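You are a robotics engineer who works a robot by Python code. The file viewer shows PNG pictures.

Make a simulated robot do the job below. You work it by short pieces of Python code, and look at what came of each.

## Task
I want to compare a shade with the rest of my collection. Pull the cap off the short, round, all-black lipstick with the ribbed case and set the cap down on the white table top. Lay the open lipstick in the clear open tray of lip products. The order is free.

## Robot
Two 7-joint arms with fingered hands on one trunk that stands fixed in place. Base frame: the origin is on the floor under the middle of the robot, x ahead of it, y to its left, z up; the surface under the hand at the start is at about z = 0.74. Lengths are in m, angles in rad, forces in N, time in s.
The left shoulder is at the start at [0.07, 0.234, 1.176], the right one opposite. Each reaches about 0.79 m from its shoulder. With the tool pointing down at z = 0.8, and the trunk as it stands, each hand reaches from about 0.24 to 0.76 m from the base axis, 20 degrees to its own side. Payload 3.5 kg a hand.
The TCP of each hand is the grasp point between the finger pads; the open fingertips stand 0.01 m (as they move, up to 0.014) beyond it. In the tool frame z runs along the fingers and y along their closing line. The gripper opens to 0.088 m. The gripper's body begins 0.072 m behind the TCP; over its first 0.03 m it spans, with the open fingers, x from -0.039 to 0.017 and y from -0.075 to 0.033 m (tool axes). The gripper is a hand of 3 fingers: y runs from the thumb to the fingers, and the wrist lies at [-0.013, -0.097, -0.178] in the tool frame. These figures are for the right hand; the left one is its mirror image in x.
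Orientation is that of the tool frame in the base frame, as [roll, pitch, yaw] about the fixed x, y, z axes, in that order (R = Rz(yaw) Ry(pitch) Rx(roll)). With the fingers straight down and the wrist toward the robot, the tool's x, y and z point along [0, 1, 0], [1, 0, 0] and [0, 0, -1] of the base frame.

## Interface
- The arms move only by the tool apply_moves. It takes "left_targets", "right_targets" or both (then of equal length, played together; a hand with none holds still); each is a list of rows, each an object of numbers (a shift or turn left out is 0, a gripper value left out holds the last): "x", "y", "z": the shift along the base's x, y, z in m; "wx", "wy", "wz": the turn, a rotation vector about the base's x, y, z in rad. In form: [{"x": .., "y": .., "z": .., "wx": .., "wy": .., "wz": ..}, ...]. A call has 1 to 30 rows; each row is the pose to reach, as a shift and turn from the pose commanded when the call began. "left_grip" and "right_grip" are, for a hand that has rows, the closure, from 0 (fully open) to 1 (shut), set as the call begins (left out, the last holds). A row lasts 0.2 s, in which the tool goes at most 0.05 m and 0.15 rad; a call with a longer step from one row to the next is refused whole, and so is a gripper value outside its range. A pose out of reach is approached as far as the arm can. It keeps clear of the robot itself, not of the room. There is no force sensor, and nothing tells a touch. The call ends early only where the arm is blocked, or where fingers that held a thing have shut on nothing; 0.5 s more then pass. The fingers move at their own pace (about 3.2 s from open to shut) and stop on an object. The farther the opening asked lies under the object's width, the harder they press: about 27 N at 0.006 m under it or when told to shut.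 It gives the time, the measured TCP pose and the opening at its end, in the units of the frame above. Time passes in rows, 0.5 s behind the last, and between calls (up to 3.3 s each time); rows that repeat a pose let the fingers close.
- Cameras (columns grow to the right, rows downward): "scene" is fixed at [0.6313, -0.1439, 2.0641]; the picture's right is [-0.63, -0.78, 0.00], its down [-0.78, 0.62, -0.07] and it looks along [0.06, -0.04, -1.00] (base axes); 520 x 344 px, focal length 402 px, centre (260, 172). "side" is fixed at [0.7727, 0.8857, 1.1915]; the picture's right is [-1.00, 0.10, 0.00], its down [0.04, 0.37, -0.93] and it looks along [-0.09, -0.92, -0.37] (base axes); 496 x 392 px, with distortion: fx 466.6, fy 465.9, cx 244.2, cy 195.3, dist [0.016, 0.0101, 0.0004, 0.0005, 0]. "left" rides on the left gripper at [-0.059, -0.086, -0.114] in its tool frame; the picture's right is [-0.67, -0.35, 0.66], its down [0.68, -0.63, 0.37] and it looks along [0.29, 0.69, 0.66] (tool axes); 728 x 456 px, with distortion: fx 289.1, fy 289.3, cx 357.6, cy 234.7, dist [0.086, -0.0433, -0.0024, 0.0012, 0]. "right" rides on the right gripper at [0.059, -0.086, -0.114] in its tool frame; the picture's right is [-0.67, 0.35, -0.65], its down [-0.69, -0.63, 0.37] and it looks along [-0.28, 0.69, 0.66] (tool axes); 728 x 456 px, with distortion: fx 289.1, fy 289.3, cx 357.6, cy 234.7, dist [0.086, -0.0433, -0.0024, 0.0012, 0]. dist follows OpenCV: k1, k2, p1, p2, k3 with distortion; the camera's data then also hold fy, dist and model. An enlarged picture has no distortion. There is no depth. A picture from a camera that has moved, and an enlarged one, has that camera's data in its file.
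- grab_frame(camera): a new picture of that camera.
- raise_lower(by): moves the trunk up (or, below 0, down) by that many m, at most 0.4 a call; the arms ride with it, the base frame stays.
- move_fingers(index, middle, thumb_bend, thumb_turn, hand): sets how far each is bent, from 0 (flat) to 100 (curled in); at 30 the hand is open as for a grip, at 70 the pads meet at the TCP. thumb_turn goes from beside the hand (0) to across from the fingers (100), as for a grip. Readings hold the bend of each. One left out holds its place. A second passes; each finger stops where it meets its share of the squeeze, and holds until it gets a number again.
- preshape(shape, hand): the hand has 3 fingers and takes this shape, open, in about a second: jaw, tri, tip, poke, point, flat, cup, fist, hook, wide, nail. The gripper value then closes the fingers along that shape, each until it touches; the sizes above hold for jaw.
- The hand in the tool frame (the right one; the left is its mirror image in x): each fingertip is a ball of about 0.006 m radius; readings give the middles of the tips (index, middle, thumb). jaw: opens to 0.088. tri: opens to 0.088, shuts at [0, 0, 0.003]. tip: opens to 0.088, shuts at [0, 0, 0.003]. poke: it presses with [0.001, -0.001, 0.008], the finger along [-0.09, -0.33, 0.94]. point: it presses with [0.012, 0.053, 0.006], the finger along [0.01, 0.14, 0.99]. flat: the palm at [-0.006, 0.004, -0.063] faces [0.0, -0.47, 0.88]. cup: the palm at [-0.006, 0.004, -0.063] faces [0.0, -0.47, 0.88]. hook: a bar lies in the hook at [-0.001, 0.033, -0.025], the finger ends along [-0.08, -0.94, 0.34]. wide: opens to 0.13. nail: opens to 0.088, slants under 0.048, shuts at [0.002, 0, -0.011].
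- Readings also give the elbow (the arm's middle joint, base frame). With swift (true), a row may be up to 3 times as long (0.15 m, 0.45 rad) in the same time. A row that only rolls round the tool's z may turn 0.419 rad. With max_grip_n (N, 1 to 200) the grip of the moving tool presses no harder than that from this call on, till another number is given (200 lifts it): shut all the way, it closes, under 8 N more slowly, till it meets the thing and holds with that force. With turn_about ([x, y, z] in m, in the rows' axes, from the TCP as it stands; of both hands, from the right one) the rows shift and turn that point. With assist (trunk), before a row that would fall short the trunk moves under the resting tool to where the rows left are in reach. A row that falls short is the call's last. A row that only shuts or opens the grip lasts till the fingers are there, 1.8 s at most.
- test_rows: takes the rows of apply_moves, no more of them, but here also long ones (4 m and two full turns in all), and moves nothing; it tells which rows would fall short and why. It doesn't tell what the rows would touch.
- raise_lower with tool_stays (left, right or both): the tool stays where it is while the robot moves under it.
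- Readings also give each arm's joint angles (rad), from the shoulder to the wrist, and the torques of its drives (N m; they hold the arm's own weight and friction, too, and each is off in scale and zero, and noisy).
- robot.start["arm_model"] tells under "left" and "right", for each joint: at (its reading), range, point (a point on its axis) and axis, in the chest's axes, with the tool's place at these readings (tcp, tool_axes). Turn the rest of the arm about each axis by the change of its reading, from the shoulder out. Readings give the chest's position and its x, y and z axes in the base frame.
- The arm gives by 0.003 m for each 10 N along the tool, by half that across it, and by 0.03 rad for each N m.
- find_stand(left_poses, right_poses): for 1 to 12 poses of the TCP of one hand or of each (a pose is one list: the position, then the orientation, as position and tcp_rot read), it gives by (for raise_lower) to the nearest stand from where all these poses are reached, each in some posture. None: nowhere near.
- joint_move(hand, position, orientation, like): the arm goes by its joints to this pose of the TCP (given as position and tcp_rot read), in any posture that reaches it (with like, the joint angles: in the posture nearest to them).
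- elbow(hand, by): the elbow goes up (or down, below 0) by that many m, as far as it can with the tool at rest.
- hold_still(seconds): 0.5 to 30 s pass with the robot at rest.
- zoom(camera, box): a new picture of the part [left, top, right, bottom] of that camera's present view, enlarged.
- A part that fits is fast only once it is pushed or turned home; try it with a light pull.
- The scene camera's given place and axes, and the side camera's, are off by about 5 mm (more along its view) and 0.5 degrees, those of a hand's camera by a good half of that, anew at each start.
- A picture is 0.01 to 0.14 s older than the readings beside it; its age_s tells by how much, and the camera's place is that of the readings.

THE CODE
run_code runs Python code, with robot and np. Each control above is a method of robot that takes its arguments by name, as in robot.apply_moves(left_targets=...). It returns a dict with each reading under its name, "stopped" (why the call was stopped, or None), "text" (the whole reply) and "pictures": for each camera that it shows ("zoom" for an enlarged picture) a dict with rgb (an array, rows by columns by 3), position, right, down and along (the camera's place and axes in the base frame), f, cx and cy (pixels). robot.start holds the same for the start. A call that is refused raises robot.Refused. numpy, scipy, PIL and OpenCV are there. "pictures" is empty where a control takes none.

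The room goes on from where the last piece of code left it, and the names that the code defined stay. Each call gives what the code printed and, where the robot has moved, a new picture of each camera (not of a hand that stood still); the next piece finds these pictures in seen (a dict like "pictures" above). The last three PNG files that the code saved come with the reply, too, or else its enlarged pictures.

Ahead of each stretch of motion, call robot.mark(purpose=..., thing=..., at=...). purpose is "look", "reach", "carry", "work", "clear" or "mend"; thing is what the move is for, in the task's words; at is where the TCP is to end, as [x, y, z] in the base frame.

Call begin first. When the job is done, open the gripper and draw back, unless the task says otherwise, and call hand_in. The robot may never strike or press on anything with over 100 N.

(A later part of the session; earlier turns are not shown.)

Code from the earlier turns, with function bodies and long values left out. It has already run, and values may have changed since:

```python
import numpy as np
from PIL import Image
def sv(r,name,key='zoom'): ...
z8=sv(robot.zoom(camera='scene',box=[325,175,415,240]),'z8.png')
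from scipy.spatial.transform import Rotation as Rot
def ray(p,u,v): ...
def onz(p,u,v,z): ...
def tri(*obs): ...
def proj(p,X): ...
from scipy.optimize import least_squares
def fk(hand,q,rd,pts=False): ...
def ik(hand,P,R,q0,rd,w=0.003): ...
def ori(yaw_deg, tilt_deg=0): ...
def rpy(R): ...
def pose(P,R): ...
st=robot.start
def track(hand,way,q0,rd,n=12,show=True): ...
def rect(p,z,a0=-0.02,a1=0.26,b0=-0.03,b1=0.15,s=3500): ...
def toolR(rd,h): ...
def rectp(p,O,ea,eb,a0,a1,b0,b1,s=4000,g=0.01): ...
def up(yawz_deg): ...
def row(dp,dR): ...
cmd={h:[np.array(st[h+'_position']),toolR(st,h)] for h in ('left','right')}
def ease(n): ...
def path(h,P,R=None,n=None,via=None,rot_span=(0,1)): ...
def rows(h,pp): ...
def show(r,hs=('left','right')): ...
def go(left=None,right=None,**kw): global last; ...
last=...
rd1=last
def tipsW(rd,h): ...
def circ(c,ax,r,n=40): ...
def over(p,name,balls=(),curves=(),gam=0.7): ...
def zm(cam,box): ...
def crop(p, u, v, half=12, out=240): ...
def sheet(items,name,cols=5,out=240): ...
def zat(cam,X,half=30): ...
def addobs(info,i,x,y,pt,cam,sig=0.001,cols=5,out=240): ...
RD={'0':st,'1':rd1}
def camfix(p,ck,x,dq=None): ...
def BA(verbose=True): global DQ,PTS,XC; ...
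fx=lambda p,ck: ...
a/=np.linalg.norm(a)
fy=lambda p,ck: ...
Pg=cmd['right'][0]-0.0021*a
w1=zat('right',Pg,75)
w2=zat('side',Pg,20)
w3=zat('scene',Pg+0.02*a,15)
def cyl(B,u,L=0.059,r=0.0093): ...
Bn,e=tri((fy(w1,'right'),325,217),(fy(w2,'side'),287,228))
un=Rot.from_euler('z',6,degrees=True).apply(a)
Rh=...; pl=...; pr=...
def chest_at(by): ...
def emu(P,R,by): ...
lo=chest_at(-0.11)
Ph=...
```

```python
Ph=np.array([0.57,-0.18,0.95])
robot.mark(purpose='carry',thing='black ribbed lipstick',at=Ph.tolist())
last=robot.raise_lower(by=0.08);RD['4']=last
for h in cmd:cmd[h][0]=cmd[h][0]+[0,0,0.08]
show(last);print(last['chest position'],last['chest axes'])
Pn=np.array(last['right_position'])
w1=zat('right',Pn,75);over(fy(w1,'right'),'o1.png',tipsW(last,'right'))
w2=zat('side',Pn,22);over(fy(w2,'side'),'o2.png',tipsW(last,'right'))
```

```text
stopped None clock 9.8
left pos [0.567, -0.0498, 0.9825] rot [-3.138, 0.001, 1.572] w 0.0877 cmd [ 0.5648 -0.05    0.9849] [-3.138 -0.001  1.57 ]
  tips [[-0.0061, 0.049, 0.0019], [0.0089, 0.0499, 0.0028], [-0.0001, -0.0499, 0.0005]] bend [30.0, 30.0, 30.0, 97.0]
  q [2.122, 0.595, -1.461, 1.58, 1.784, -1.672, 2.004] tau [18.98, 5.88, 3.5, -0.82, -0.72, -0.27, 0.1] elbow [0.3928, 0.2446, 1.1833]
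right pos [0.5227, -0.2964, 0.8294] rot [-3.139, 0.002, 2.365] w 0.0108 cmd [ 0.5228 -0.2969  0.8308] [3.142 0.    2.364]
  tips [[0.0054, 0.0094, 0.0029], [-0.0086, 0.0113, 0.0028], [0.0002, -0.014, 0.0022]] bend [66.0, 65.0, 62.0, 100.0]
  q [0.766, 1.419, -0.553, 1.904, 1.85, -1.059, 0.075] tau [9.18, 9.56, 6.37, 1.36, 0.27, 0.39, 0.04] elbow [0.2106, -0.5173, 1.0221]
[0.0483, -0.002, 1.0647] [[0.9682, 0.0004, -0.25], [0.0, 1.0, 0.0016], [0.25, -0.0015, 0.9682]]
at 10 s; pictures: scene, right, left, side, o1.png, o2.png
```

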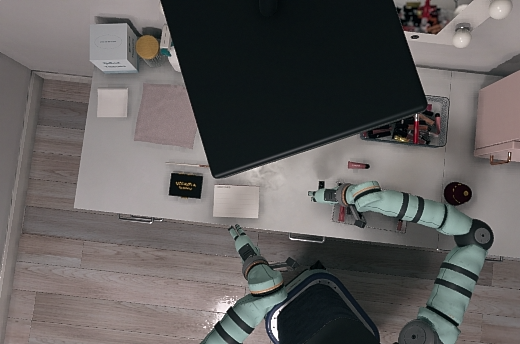

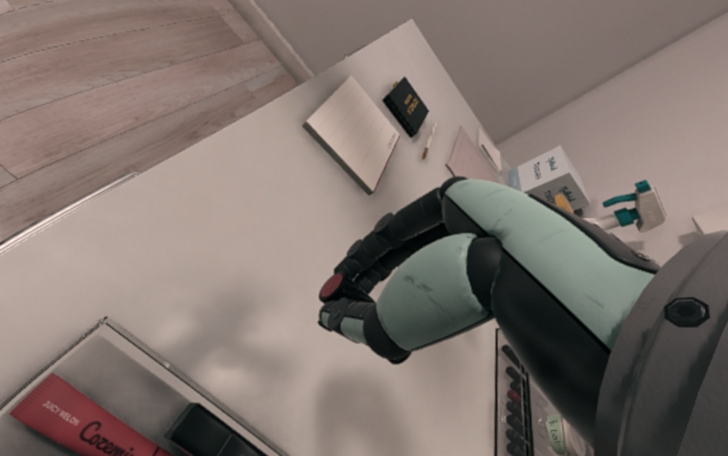

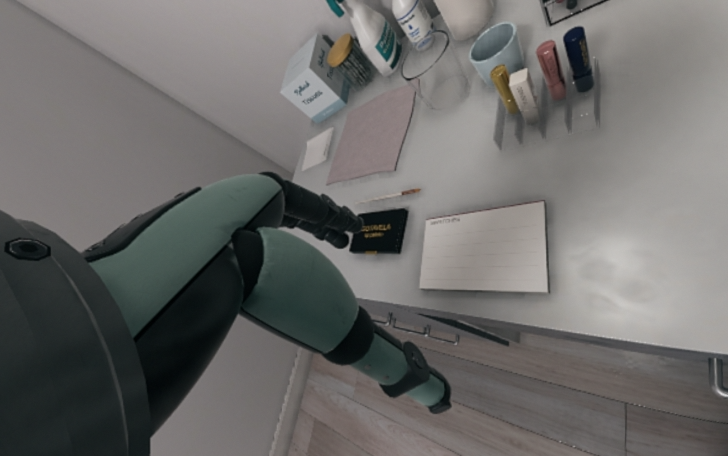

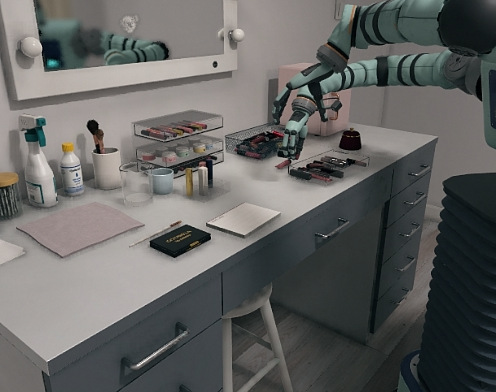

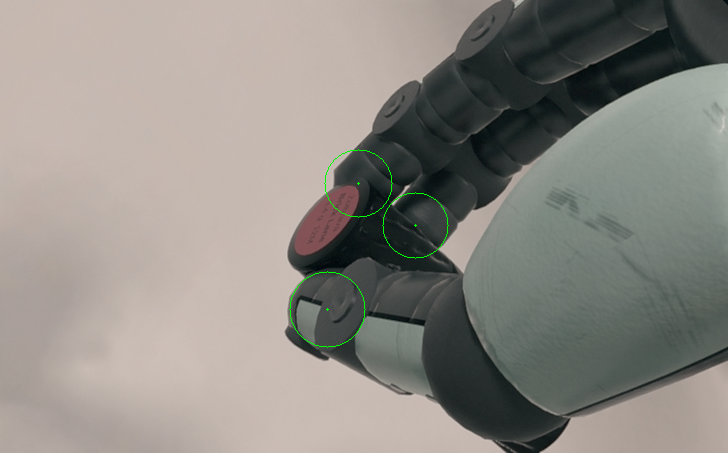

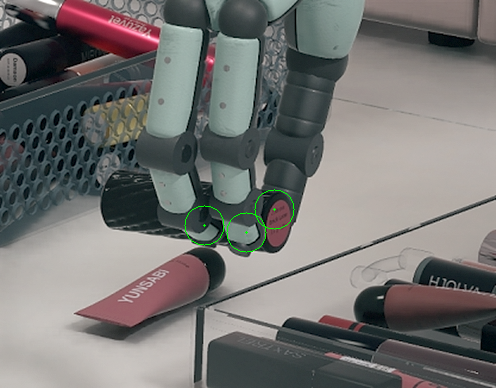

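```python
w3=zat('scene',Pn+0.02*a,15)
Bn,e=tri((fy(w1,'right'),328,219),(fy(w2,'side'),279,223));print(Bn,e)
Rn=toolR(last,'right');print('B tool',Rn.T@(Bn-Pn))
ut=np.array([-1,0.04,0.035]);ut/=np.linalg.norm(ut);un=Rn@ut
over(fy(w3,'scene'),'o1.png',[],cyl(Bn,un));over(fy(w1,'right'),'o2.png',[],cyl(Bn,un),gam=0.5);over(fy(w2,'side'),'o3.png',[],cyl(Bn,un),gam=0.5)
```

```text
[ 0.5149 -0.2919  0.8279] [0.0008, 0.0008]
B tool [ 0.0087 -0.0022  0.0015]
at 10 s; pictures: o1.png, o2.png, o3.png
```

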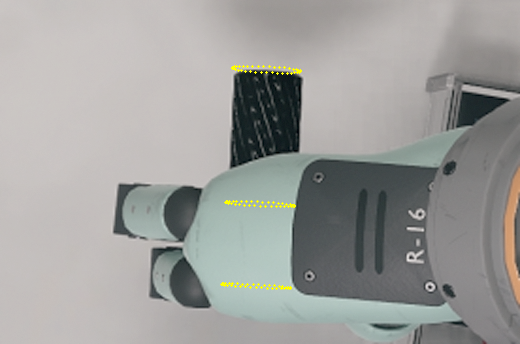

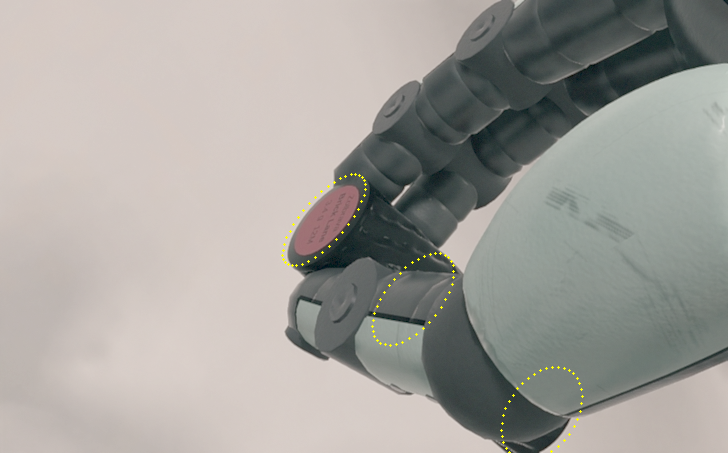

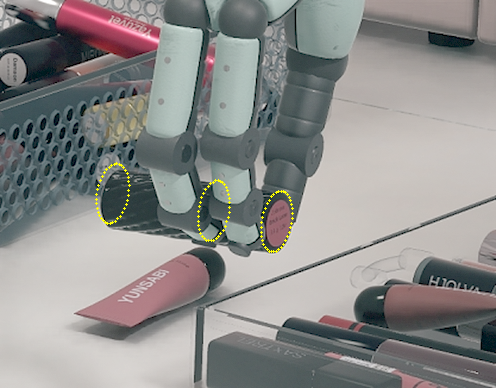

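```python
def align(v,w):
    v=v/np.linalg.norm(v);w=w/np.linalg.norm(w);c=np.cross(v,w);s=np.linalg.norm(c)
    return np.eye(3) if s<1e-9 else Rot.from_rotvec(c/s*np.arctan2(s,v@w)).as_matrix()
ut=np.array([-1,0.045,0.055]);ut/=np.linalg.norm(ut);Bt=np.array([0.009,-0.0022,0.0015])
Rh=up(0);Rh=align(Rh@ut,np.array([0,0,1.]))@Rh
top=Ph+Rh@(Bt+0.059*ut);print('top',top)
pr=path('right',Ph,Rh,n=16)
pl=path('left',top+[0,0,0.03],ori(60),n=16,via=[cmd['left'][0]+[0,-0.02,0.08]])
print(robot.test_rows(left_targets=rows('left',pl),right_targets=rows('right',pr))['text'])
track('right',pr[3::4],last['right_joint angles'],last,n=6)
robot.mark(purpose='carry',thing='black ribbed lipstick, cap up under the left hand',at=Ph.tolist())
r=go(left=pl,right=pr,left_grip=0.56);RD['5']=last
Pn=np.array(last['right_position']);Rn=toolR(last,'right');Bn=Pn+Rn@Bt;un=Rn@ut
TT=list(tipsW(last,'right'))+list(tipsW(last,'left'))
w1=zat('right',Pn,85);over(fy(w1,'right'),'o1.png',TT,cyl(Bn,un))
w2=zat('side',Pn+[0,0,0.035],27);over(fy(w2,'side'),'o2.png',TT,cyl(Bn,un))
w4=zat('left',top,70);over(fy(w4,'left'),'o3.png',TT,cyl(Bn,un))
```

```text
top [ 0.572  -0.1818  1.    ]
every row is in reach
left fingertips at the last pose, as now bent (base frame): [[0.611, -0.209, 1.03], [0.619, -0.198, 1.029], [0.528, -0.155, 1.031]]
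right fingertips at the last pose, as now bent (base frame): [[0.572, -0.169, 0.947], [0.571, -0.168, 0.961], [0.571, -0.193, 0.95]]
right [ 0.532 -0.275  0.853] q [ 0.7   1.42 -0.49  2.06  1.49 -0.92  0.08] err 0.0000 elb [ 0.2  -0.52  1.02] wr [ 0.43 -0.34  1.02]
right [ 0.546 -0.238  0.89 ] q [ 0.57  1.29 -0.37  2.25  0.89 -0.82  0.03] err 0.0000 elb [ 0.2  -0.51  0.98] wr [ 0.39 -0.3   1.  ]
right [ 0.561 -0.202  0.927] q [ 0.5   1.11 -0.37  2.27  0.38 -0.58 -0.26] err 0.0000 elb [ 0.19 -0.49  0.92] wr [ 0.38 -0.28  0.97]
right [ 0.57 -0.18  0.95] q [ 0.5   1.03 -0.39  2.2   0.1  -0.32 -0.47] err 0.0000 elb [ 0.19 -0.48  0.9 ] wr [ 0.39 -0.28  0.95]
stopped None clock 14.0
left pos [0.5705, -0.1804, 1.0317] rot [3.139, 0.004, 1.05] w 0.0374 cmd [ 0.572  -0.1818  1.03  ] [3.142 0.    1.047]
  tips [[-0.0045, 0.0246, 0.0032], [0.0096, 0.0259, 0.0032], [0.0001, -0.0252, 0.003]] bend [53.0, 52.0, 54.0, 100.0]
  q [2.128, 0.258, -1.222, 1.068, 1.768, -1.499, 1.248] tau [19.36, 8.09, 2.98, -0.1, -0.47, -0.07, 0.1] elbow [0.3823, 0.1439, 1.1569]
right pos [0.5673, -0.1793, 0.95] rot [0.592, 1.498, 0.593] w 0.0108 cmd [ 0.57 -0.18  0.95] [0.686 1.5   0.686]
  tips [[0.0054, 0.0094, 0.0029], [-0.0086, 0.0113, 0.0028], [-0.0008, -0.0152, 0.0017]] bend [67.0, 65.0, 62.0, 100.0]
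  q [0.504, 1.042, -0.393, 2.218, 0.068, -0.342, -0.428] tau [7.41, 7.32, 5.17, 3.18, -0.11, 0.27, 0.05] elbow [0.1929, -0.4801, 0.9052]
at 14 s; pictures: scene, right, left, side, o1.png, o2.png, o3.png
```

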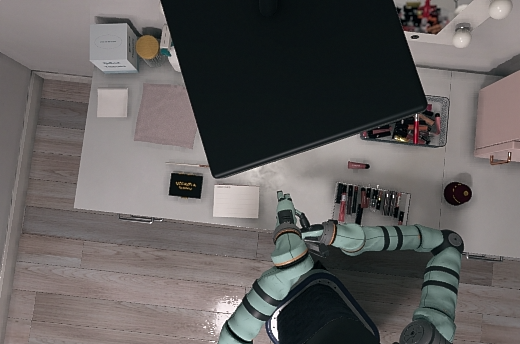

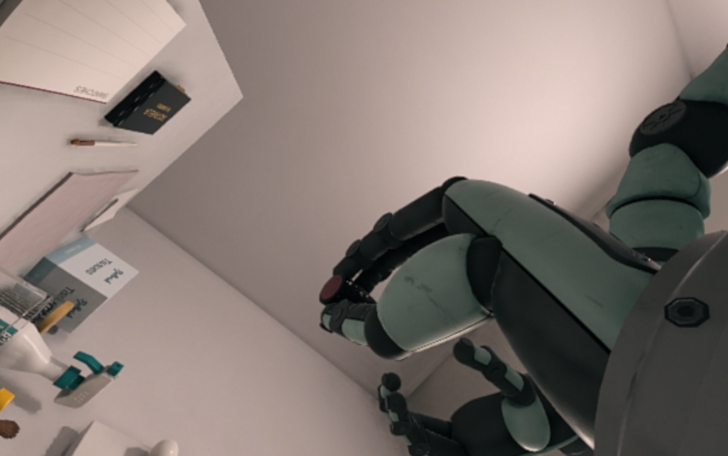

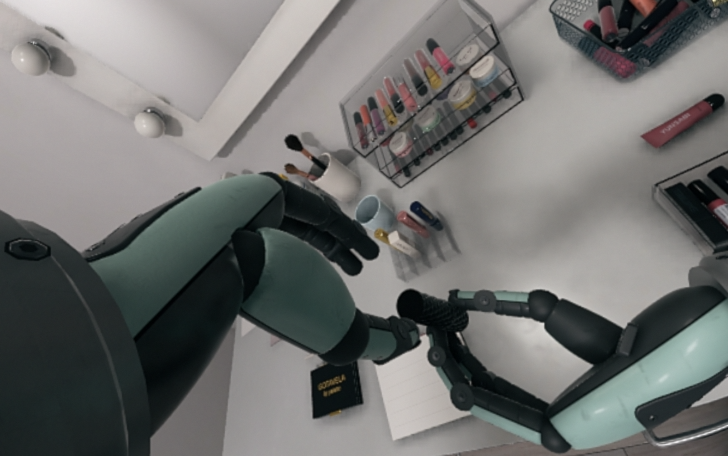

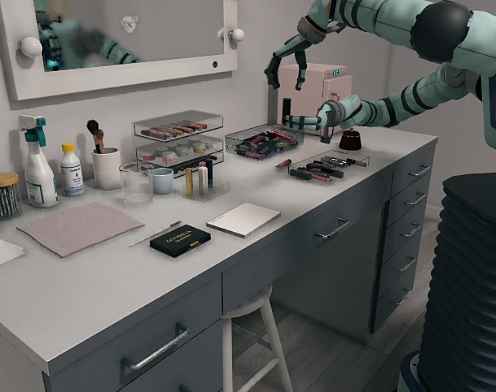

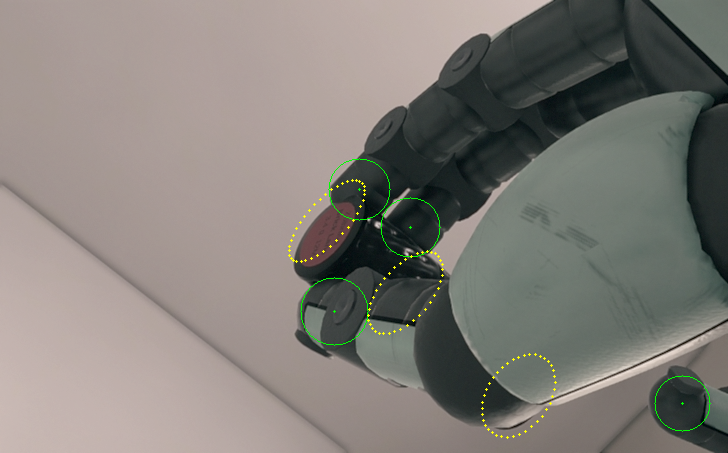

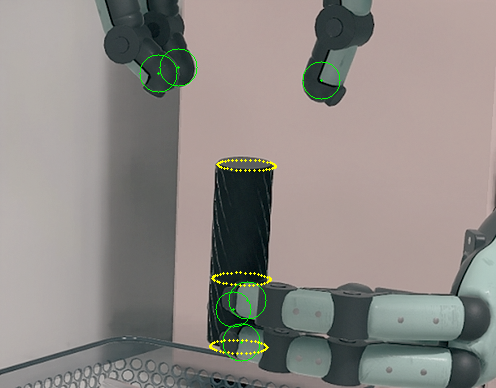

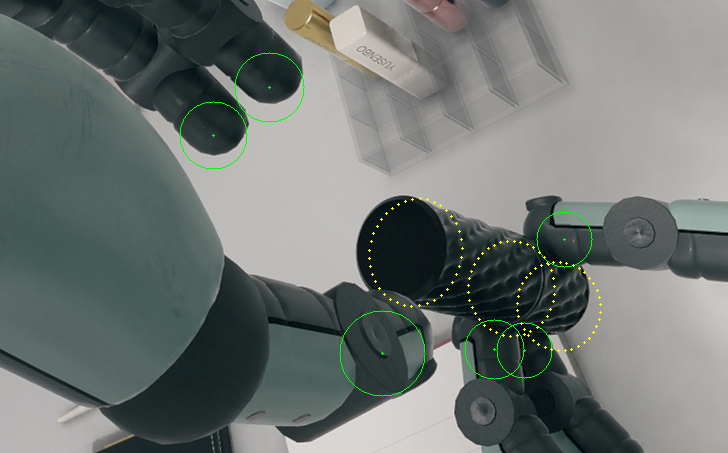

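```python
tray_s=zm('scene',[325,175,415,240])
Ct,e=tri((fy(w4,'left'),402,247),(fy(w2,'side'),244,163));print(Ct,e)
Cb,e=tri((fy(w4,'left'),549,289),(fy(w2,'side'),237,346));print(Cb,e)
print(tri((fy(w1,'right'),329,233),(fy(w2,'side'),237,346)))
un=(Ct-Cb)/np.linalg.norm(Ct-Cb);print(un,np.linalg.norm(Ct-Cb))
assert un[2]>0.995
RLg=align(np.array([0,0,1.]),un)@ori(60)
errL=np.array(last['left_position'])-cmd['left'][0];print(errL)
PLg=Ct-0.013*un-RLg@np.array([0.0015,0,0])
robot.mark(purpose='reach',thing='cap of the lipstick',at=PLg.tolist())
r=go(left=path('left',PLg-0.7*errL,RLg,n=5));RD['6']=last
TT=list(tipsW(last,'right'))+list(tipsW(last,'left'))
w2=zat('side',Pn+[0,0,0.035],27);over(fy(w2,'side'),'o2.png',TT,cyl(Cb,un))
w4=zat('left',PLg,70);over(fy(w4,'left'),'o3.png',TT,cyl(Cb,un))
print('axis in left tool',toolR(last,'left').T@(Ct-0.016*un-last['left_position']))
```

```text
[ 0.5703 -0.1805  1.001 ] [0.0005, 0.0005]
[ 0.5707 -0.1832  0.9414] [0.0014, 0.0014]
(array([ 0.5691, -0.1832,  0.9416]), [0.001, 0.001])
[-0.0065  0.0446  0.999 ] 0.059713114306322125
[-0.0015  0.0014  0.0017]
stopped None clock 15.2
left pos [0.571, -0.1816, 0.9889] rot [3.112, 0.034, 1.051] w 0.0374 cmd [ 0.5707 -0.1834  0.9869] [3.114 0.035 1.047]
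  tips [[-0.0045, 0.0246, 0.0032], [0.0096, 0.0259, 0.0032], [0.0001, -0.0252, 0.003]] bend [53.0, 52.0, 54.0, 100.0]
  q [2.039, 0.281, -1.257, 1.182, 1.646, -1.4, 1.312] tau [20.2, 6.19, 3.6, -0.38, -0.41, -0.12, 0.1] elbow [0.3937, 0.1574, 1.1351]
axis in left tool [ 0.0002 -0.0008  0.0038]
at 15 s; pictures: scene, left, side, o2.png, o3.png
```

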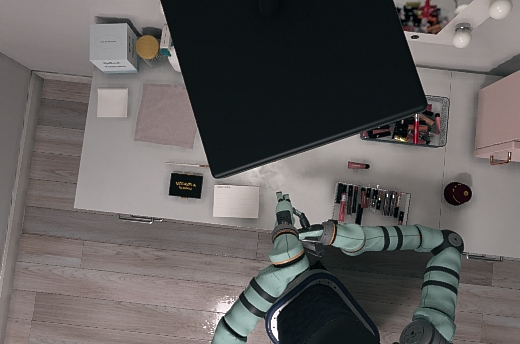

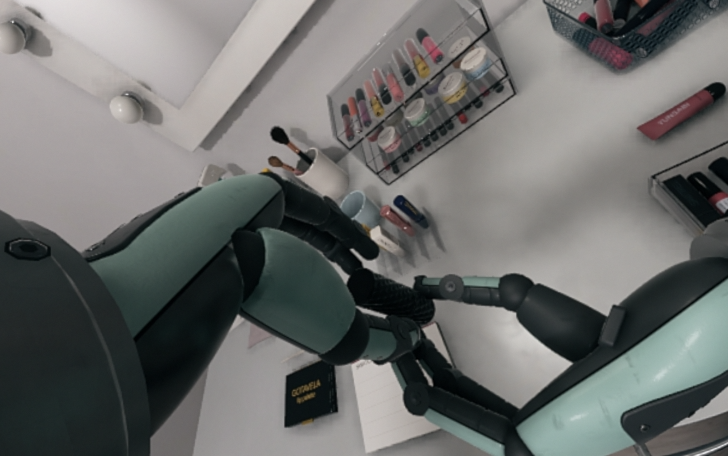

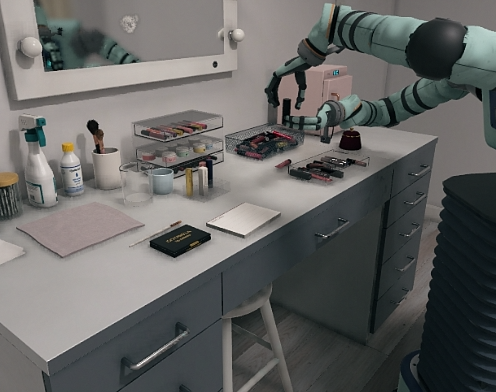

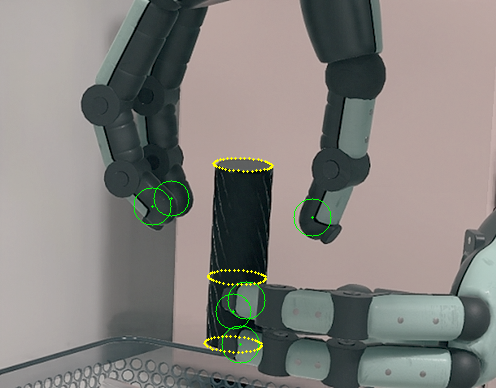

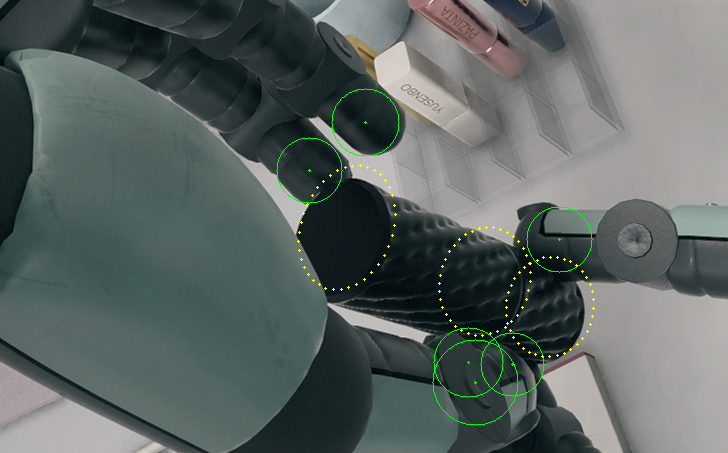

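```python
r=go(left=[(cmd['left'][0].copy(),cmd['left'][1].copy())]*3,left_grip=1.0,max_grip_n=15);RD['7']=last;show(last,['right'])
TT=list(tipsW(last,'right'))+list(tipsW(last,'left'))
w2=zat('side',Pn+[0,0,0.035],27);over(fy(w2,'side'),'o2.png',TT,cyl(Cb,un))
w4=zat('left',PLg,70);over(fy(w4,'left'),'o3.png',TT,cyl(Cb,un))
```

```text
stopped None clock 17.4
left pos [0.5708, -0.1818, 0.9892] rot [3.112, 0.034, 1.051] w 0.0133 cmd [ 0.5707 -0.1834  0.9869] [3.114 0.035 1.047]
  tips [[-0.0051, 0.0098, 0.003], [0.0098, 0.0117, 0.0035], [-0.0011, -0.0132, 0.0018]] bend [67.0, 65.0, 63.0, 100.0]
  q [2.04, 0.281, -1.257, 1.18, 1.648, -1.401, 1.312] tau [19.67, 7.39, 3.57, -0.57, -0.57, -0.25, 0.01] elbow [0.3937, 0.1574, 1.1351]
stopped None clock 17.4
right pos [0.5673, -0.1791, 0.95] rot [0.572, 1.499, 0.573] w 0.0094 cmd [ 0.57 -0.18  0.95] [0.686 1.5   0.686]
  tips [[0.0062, 0.0085, 0.0032], [-0.009, 0.0126, 0.0045], [-0.0009, -0.0148, 0.0025]] bend [67.0, 64.0, 62.0, 100.0]
  q [0.504, 1.042, -0.394, 2.218, 0.068, -0.342, -0.428] tau [7.63, 7.75, 5.6, 2.69, -0.17, 0.17, 0.04] elbow [0.1925, -0.4809, 0.9043]
at 17 s; pictures: scene, left, side, o2.png, o3.png
```

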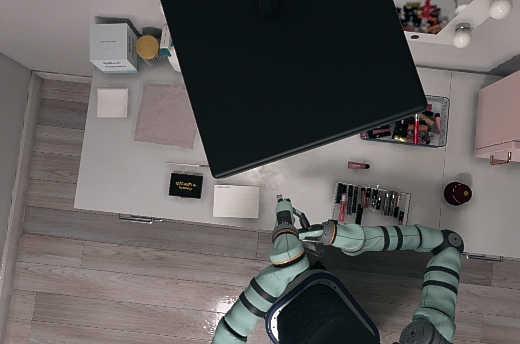

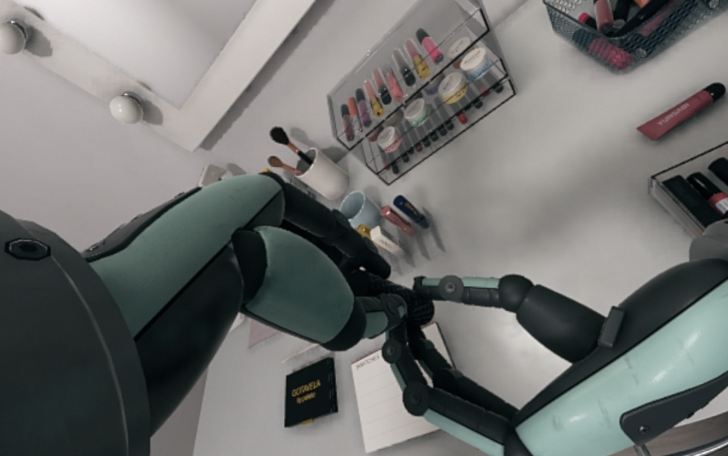

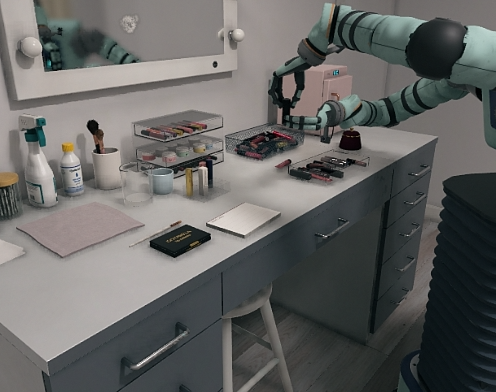

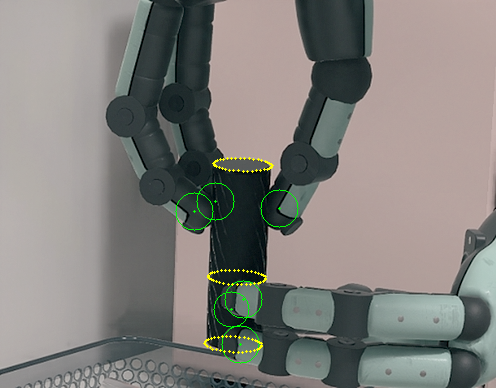

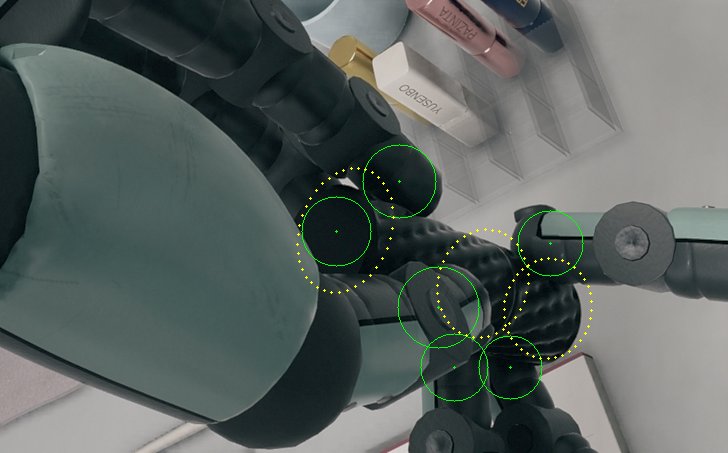

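```python
PL0=cmd['left'][0].copy()
robot.mark(purpose='work',thing='cap of the lipstick',at=(PL0+0.05*un).tolist())
r=go(left=path('left',PL0+0.011*un,n=5));RD['8']=last;show(last,['right'])
TT=list(tipsW(last,'right'))+list(tipsW(last,'left'))
w2=zat('side',Pn+[0,0,0.035],27);over(fy(w2,'side'),'o2.png',[],cyl(Cb,un))
w4=zat('left',PLg,70);over(fy(w4,'left'),'o3.png')
```

```text
stopped None clock 18.9
left pos [0.5689, -0.1819, 1.0008] rot [3.114, 0.034, 1.051] w 0.01 cmd [ 0.5706 -0.1829  0.9979] [3.114 0.035 1.047]
  tips [[-0.0058, 0.0072, 0.003], [0.0095, 0.0131, 0.003], [-0.0003, -0.0104, 0.002]] bend [70.0, 64.0, 65.0, 100.0]
  q [2.056, 0.284, -1.244, 1.169, 1.669, -1.419, 1.306] tau [19.53, 7.47, 3.19, -0.49, -0.52, -0.15, 0.08] elbow [0.3949, 0.1567, 1.1411]
stopped None clock 18.9
right pos [0.5674, -0.1793, 0.95] rot [0.572, 1.499, 0.573] w 0.0094 cmd [ 0.57 -0.18  0.95] [0.686 1.5   0.686]
  tips [[0.0062, 0.0085, 0.0032], [-0.009, 0.0126, 0.0045], [-0.0009, -0.0148, 0.0025]] bend [67.0, 64.0, 62.0, 100.0]
  q [0.504, 1.042, -0.393, 2.218, 0.068, -0.342, -0.428] tau [7.01, 6.67, 5.34, 2.74, -0.12, 0.24, -0.02] elbow [0.1925, -0.4809, 0.9043]
at 19 s; pictures: scene, left, side, o2.png, o3.png
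```

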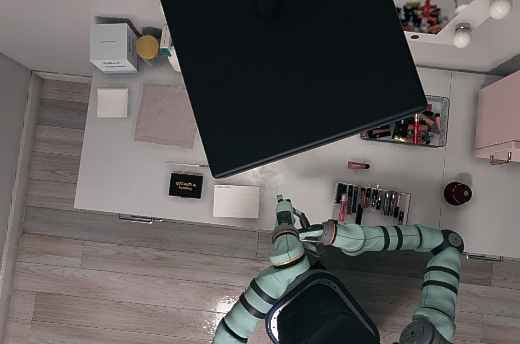

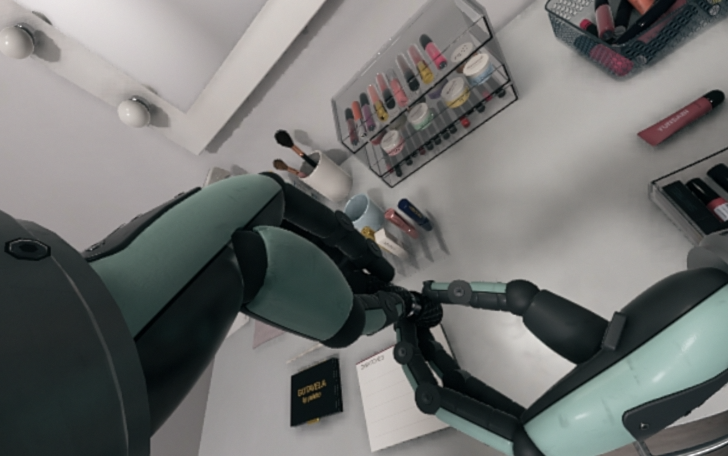

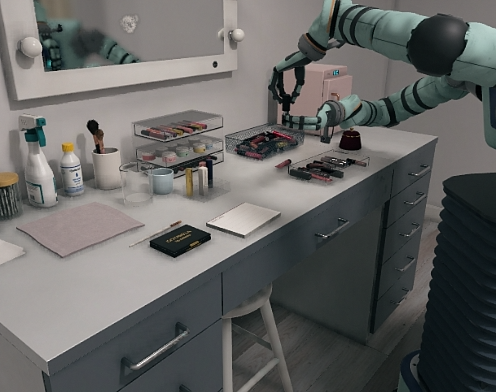

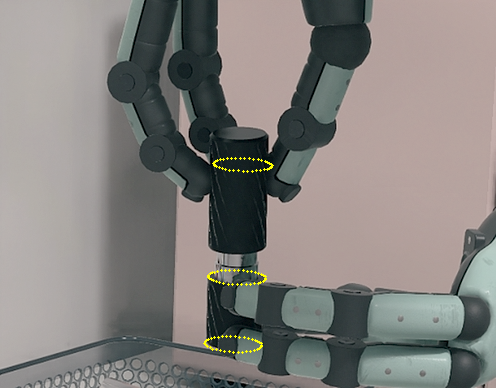

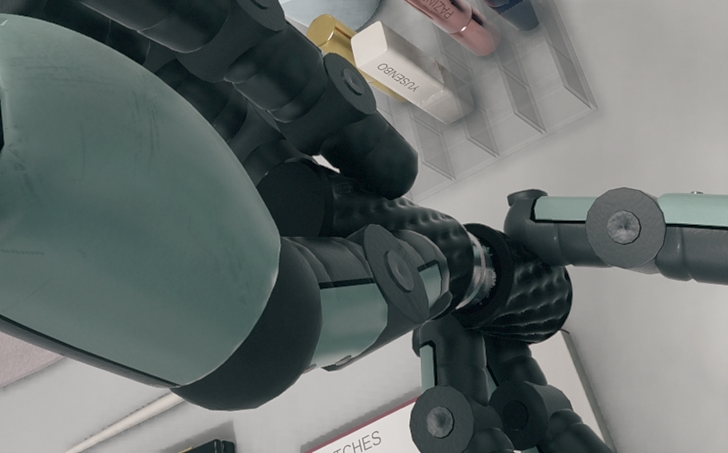

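```python
PLn=np.array(last['left_position']);RLn=toolR(last,'left')
Ct2,e=tri((fy(w4,'left'),297,202),(fy(w2,'side'),238,134));print(RLn.T@(Ct2-PLn),e)
capc=lambda T,u:[circ(T,u,0.0093),circ(T-0.0375*u,u,0.0093)]
v1=zat('right',PLn,75);over(fy(v1,'right'),'o1.png',tipsW(last,'left'),capc(Ct2,un),gam=0.45)
v2=zat('side',PLn-[0,0,0.01],20);over(fy(v2,'side'),'o2.png',tipsW(last,'left'),capc(Ct2,un),gam=0.45)
v4=zat('left',PLn,48);over(fy(v4,'left'),'o3.png',tipsW(last,'left'),capc(Ct2,un),gam=0.45)
```

```text
[ 0.0024  0.003  -0.0096] [0.0006, 0.0006]
at 19 s; pictures: o1.png, o2.png, o3.png
```

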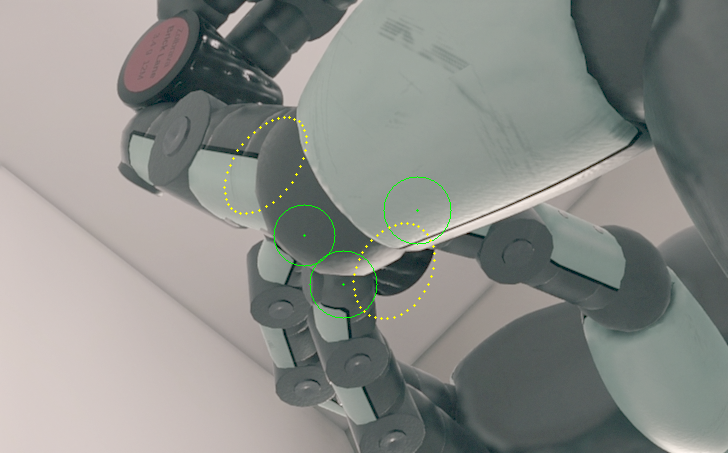

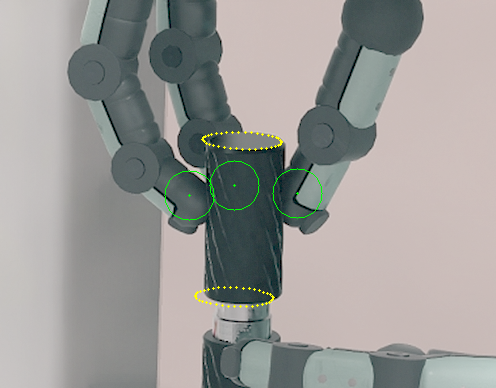

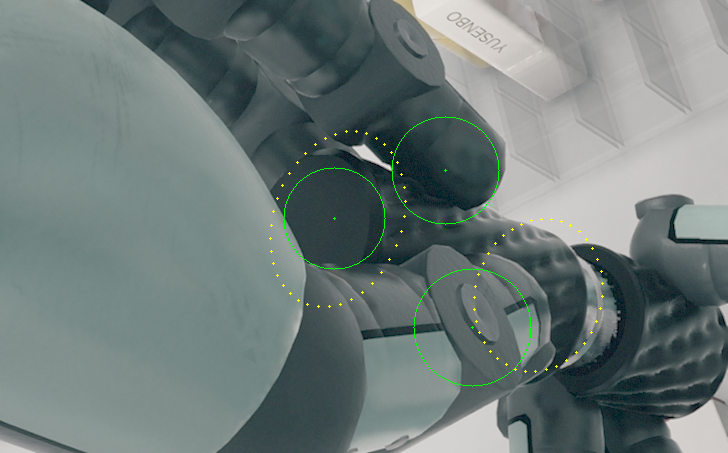

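```python
def fitcirc(obs,c0,u,r=0.0093):
    def f(c):
        res=[]
        for p,pts in obs:
            E=proj(p,circ(c,u,r,600));d=(c-p['position'])@p['along']
            for q in pts:res.append(np.min(np.linalg.norm(E-q,axis=1))*d/p['f']*1000)
        return np.r_[res,(c-c0)*50]
    s=least_squares(f,c0,x_scale=1e-3,diff_step=1e-4);return s.x,s.fun[:-3].round(2)
L4=fy(w4,'left');S2=fy(w2,'side')
pts={'captop':((287,218),(238,134)),'capbot':((425,262),(238,248)),'seam':((469,277),(236,277)),'bot':((532,295),(235,345))}
Q={k:tri((L4,*a_),(S2,*b_)) for k,(a_,b_) in pts.items()}
for k,(X,e) in Q.items():print(k,X,e,'left tool',RLn.T@(X-PLn),'right tool',toolR(last,'right').T@(X-last['right_position']))
ua=Q['captop'][0]-Q['bot'][0];ua/=np.linalg.norm(ua);print(ua)
cs=[circ(X,ua,0.0093) for X,e in Q.values()]
over(L4,'o1.png',[],cs,gam=0.45);over(S2,'o2.png',[],cs,gam=0.45);over(fy(v1,'right'),'o3.png',[],cs,gam=0.45)
```

```text
captop [ 0.573  -0.1782  1.0107] [0.0004, 0.0004] left tool [ 0.0049  0.002  -0.01  ] right tool [-0.0602  0.0035  0.0093]
capbot [ 0.5721 -0.1804  0.9744] [0.0015, 0.0015] left tool [0.0038 0.0014 0.0263] right tool [-0.0241 -0.0002  0.0062]
seam [ 0.5712 -0.1817  0.964 ] [0.0003, 0.0003] left tool [0.0026 0.0008 0.0368] right tool [-0.0138 -0.0018  0.0046]
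bot [ 0.5708 -0.1835  0.9414] [0.0008, 0.0008] left tool [0.0016 0.0008 0.0594] right tool [ 0.0086 -0.0045  0.0029]
[0.032  0.0768 0.9965]
at 19 s; pictures: o1.png, o2.png, o3.png
```

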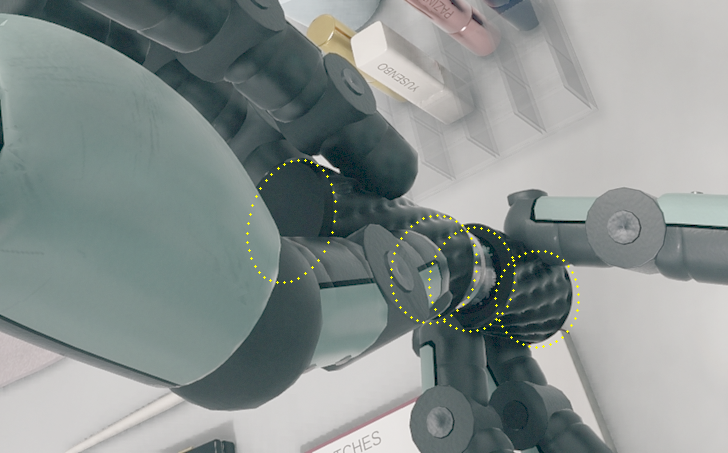

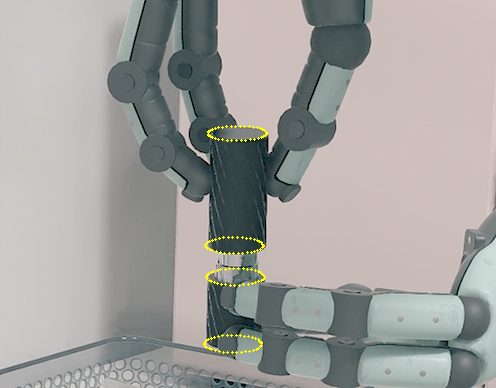

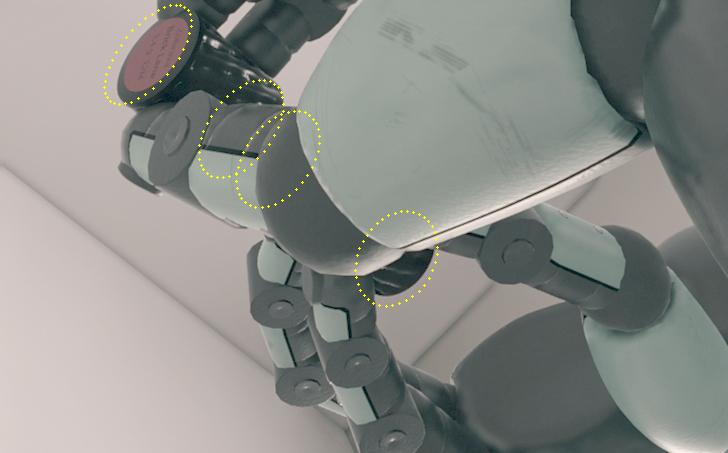

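```python
r=go(left=path('left',cmd['left'][0]+0.011*ua+0.0012*RLn[:,0],n=4),left_grip=1.0,max_grip_n=7);RD['9']=last;show(last,['right'])
w2=zat('side',Pn+[0,0,0.035],27);over(fy(w2,'side'),'o2.png',[],cs[2:],gam=0.5)
w4=zat('left',np.array(last['left_position'])+RLn@[0,0,0.012],70)
PL9=np.array(last['left_position']);over(fy(w4,'left'),'o3.png',[],[c+PL9-PLn for c in cs[:2]]+cs[2:],gam=0.45)
```

```text
stopped None clock 20.0
left pos [0.571, -0.1796, 1.0101] rot [3.111, 0.036, 1.049] w 0.0091 cmd [ 0.5716 -0.181   1.0088] [3.114 0.035 1.047]
  tips [[-0.0048, 0.0067, 0.0032], [0.0098, 0.0129, 0.0045], [-0.0009, -0.0117, 0.0019]] bend [69.0, 64.0, 65.0, 100.0]
  q [2.07, 0.29, -1.23, 1.157, 1.691, -1.433, 1.293] tau [19.9, 7.18, 3.02, -0.97, -0.71, -0.4, 0.02] elbow [0.3907, 0.1576, 1.1448]
stopped None clock 20.0
right pos [0.5674, -0.179, 0.9501] rot [0.543, 1.499, 0.544] w 0.0095 cmd [ 0.57 -0.18  0.95] [0.686 1.5   0.686]
  tips [[0.0048, 0.0083, 0.0025], [-0.009, 0.0126, 0.0045], [-0.0009, -0.0148, 0.0025]] bend [67.0, 64.0, 62.0, 100.0]
  q [0.506, 1.044, -0.394, 2.218, 0.07, -0.344, -0.428] tau [6.18, 7.33, 5.53, 2.47, -0.13, 0.15, 0.03] elbow [0.1963, -0.4813, 0.9044]
at 20 s; pictures: scene, left, side, o2.png, o3.png
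```

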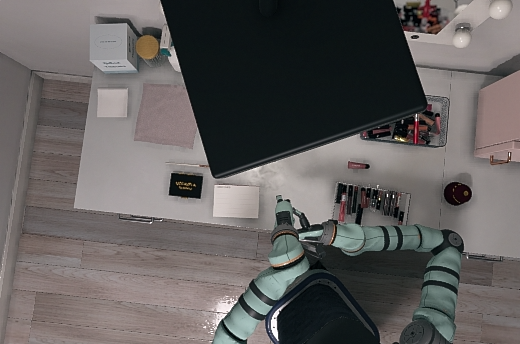

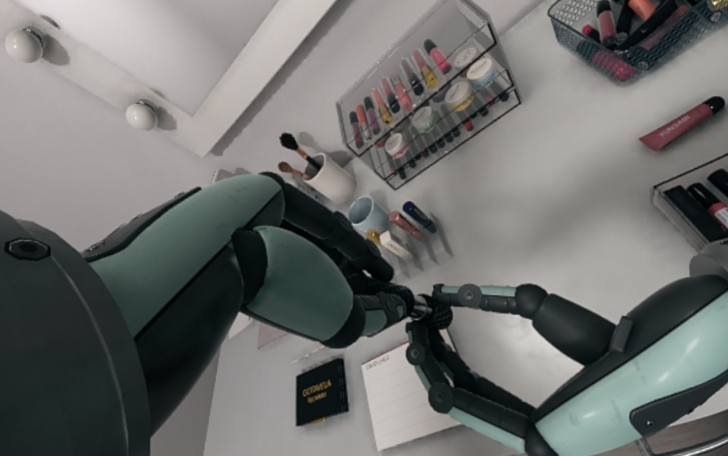

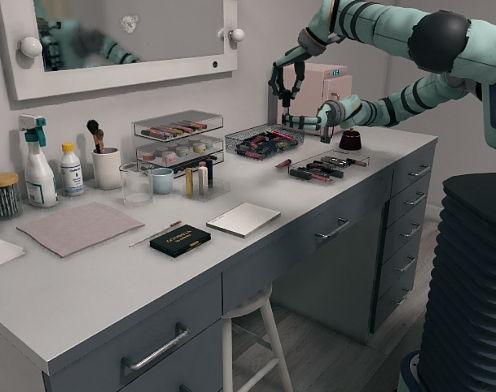

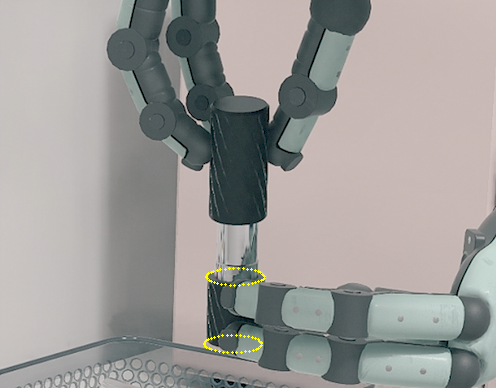

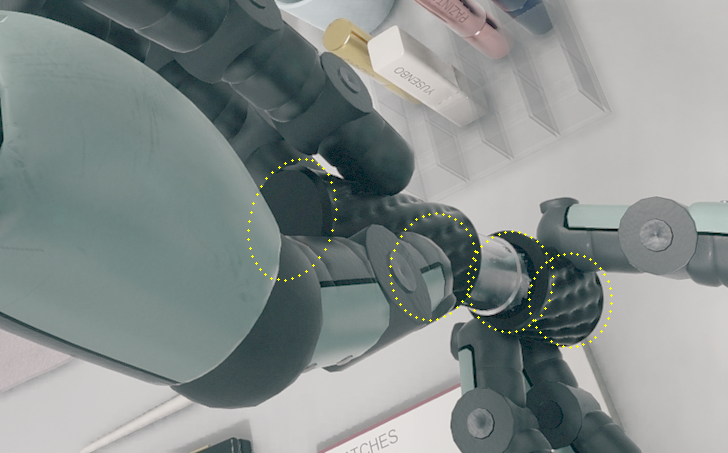

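```python
r=go(left=path('left',cmd['left'][0]+0.032*ua,n=6));RD['10']=last;show(last,['right'])
PL10=np.array(last['left_position'])
w2=zat('side',Pn+[0,0,0.045],30);over(fy(w2,'side'),'o2.png',[],[c+PL10-PLn for c in cs[:2]]+cs[2:],gam=0.5)
w4=zat('left',PL10+RLn@[0,0,0.02],70)
over(fy(w4,'left'),'o3.png',[],[c+PL10-PLn for c in cs[:2]]+cs[2:],gam=0.45)
```

```text
stopped None clock 21.5
left pos [0.5718, -0.177, 1.0424] rot [3.114, 0.035, 1.052] w 0.0096 cmd [ 0.5726 -0.1785  1.0407] [3.114 0.035 1.047]
  tips [[-0.0048, 0.0067, 0.0032], [0.0098, 0.0126, 0.0036], [-0.0003, -0.0124, 0.0012]] bend [69.0, 64.0, 64.0, 100.0]
  q [2.117, 0.295, -1.196, 1.112, 1.754, -1.487, 1.264] tau [19.3, 7.75, 3.18, -0.09, -0.47, 0.06, 0.13] elbow [0.3869, 0.1535, 1.162]
stopped None clock 21.5
right pos [0.5673, -0.1794, 0.95] rot [0.586, 1.497, 0.589] w 0.0095 cmd [ 0.57 -0.18  0.95] [0.686 1.5   0.686]
  tips [[0.0048, 0.0083, 0.0025], [-0.0105, 0.0095, 0.0031], [0.0025, -0.0149, 0.0023]] bend [67.0, 66.0, 62.0, 100.0]
  q [0.504, 1.042, -0.393, 2.218, 0.068, -0.342, -0.428] tau [7.5, 6.66, 5.25, 3.03, -0.08, 0.27, -0.01] elbow [0.1936, -0.4828, 0.9058]
at 22 s; pictures: scene, left, side, o2.png, o3.png
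```

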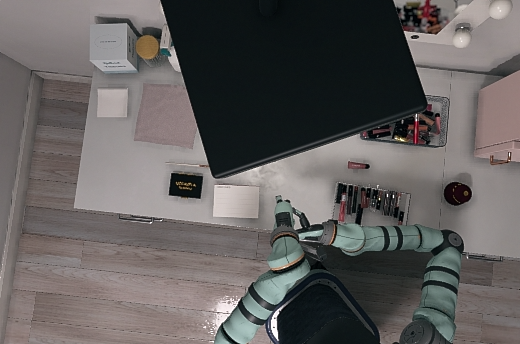

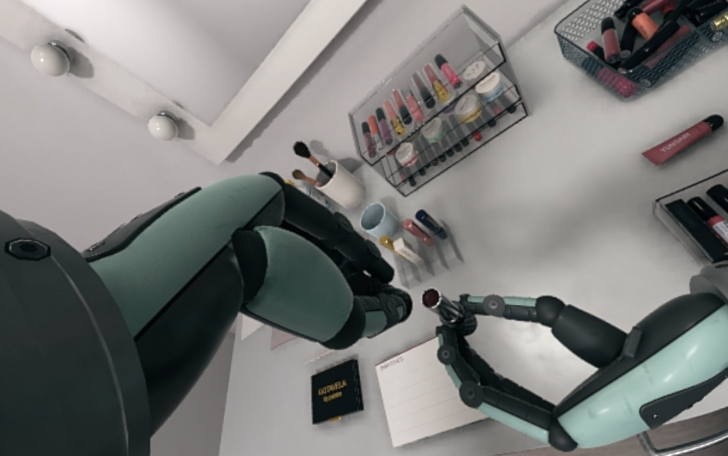

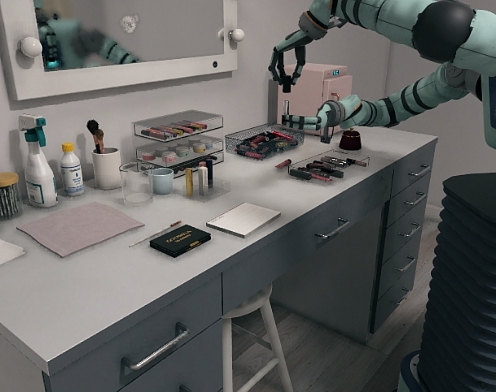

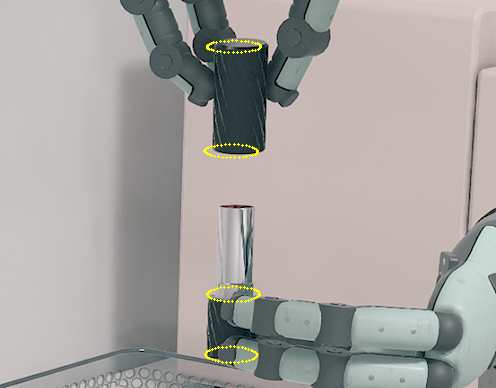

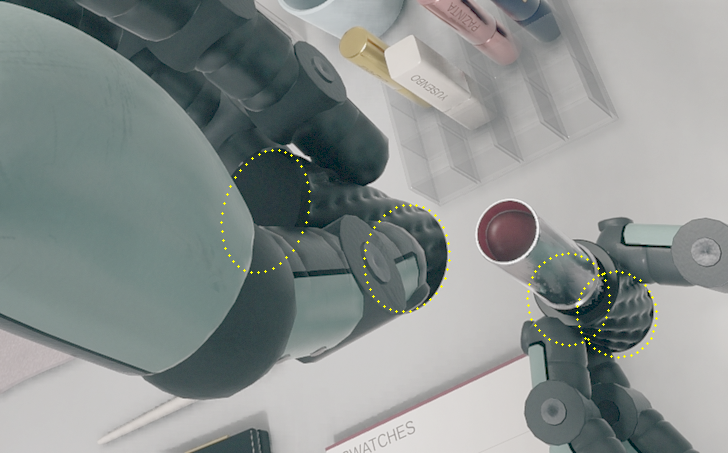

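```python
L4=fy(w4,'left');S2=fy(w2,'side')
PR=np.array(last['right_position']);RR=toolR(last,'right');RL=toolR(last,'left')
pts={'captop':((265,211),(241,45)),'capbot':((404,258),(239,150)),'tip':((507,232),(236,206)),'seam':((571,283),(234,293)),'bot':((614,313),(233,355))}
Q={k:tri((L4,*a_),(S2,*b_)) for k,(a_,b_) in pts.items()}
for k,(X,e) in Q.items():print(k,X,e,'left tool',RL.T@(X-PL10),'right tool',RR.T@(X-PR))
ul=Q['tip'][0]-Q['bot'][0];Ll=np.linalg.norm(ul);ul/=Ll;print(ul,Ll,RR.T@ul)
cs2=[circ(Q['bot'][0],ul,0.0093),circ(Q['bot'][0]+0.0223*ul,ul,0.0093),circ(Q['tip'][0],ul,0.0062)]
v1=zat('right',PR,60);over(fy(v1,'right'),'o1.png',tipsW(last,'right'),cs2,gam=0.45)
v4=zat('left',PR+[-0.01,0,0.01],62);over(fy(v4,'left'),'o2.png',tipsW(last,'right'),cs2,gam=0.45)
FL=PTS['tFL']*[1,1,0];FR=PTS['tFR']*[1,1,0];e1=(FR-FL)/np.linalg.norm(FR-FL);e2=np.cross([0,0,1],e1)
Image.fromarray(rect(fy(z8,'scene'),0.752,0.07,0.25,-0.02,0.09,5000)).save('r1.png')
```

```text
captop [ 0.5738 -0.1732  1.0532] [0.0006, 0.0006] left tool [ 0.004   0.0002 -0.0109] right tool [-0.1022  0.0104  0.0129]
capbot [ 0.5732 -0.1751  1.017 ] [0.001, 0.001] left tool [ 0.0032 -0.0004  0.0253] right tool [-0.0663  0.007   0.01  ]
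tip [ 0.5708 -0.1876  0.9948] [0.0006, 0.0006] left tool [-0.008   0.0031  0.048 ] right tool [-0.0448 -0.0064  0.0062]
seam [ 0.5709 -0.1847  0.964 ] [0.0006, 0.0006] left tool [-0.0044  0.0009  0.0787] right tool [-0.0139 -0.0048  0.0045]
bot [ 0.5706 -0.1833  0.9415] [0.0005, 0.0005] left tool [-0.0025 -0.0007  0.1011] right tool [ 0.0085 -0.0042  0.0027]
[ 0.0045 -0.0817  0.9967] 0.05349591574338846 [-0.997  -0.041   0.0655]
at 22 s; pictures: o1.png, o2.png, r1.png
```

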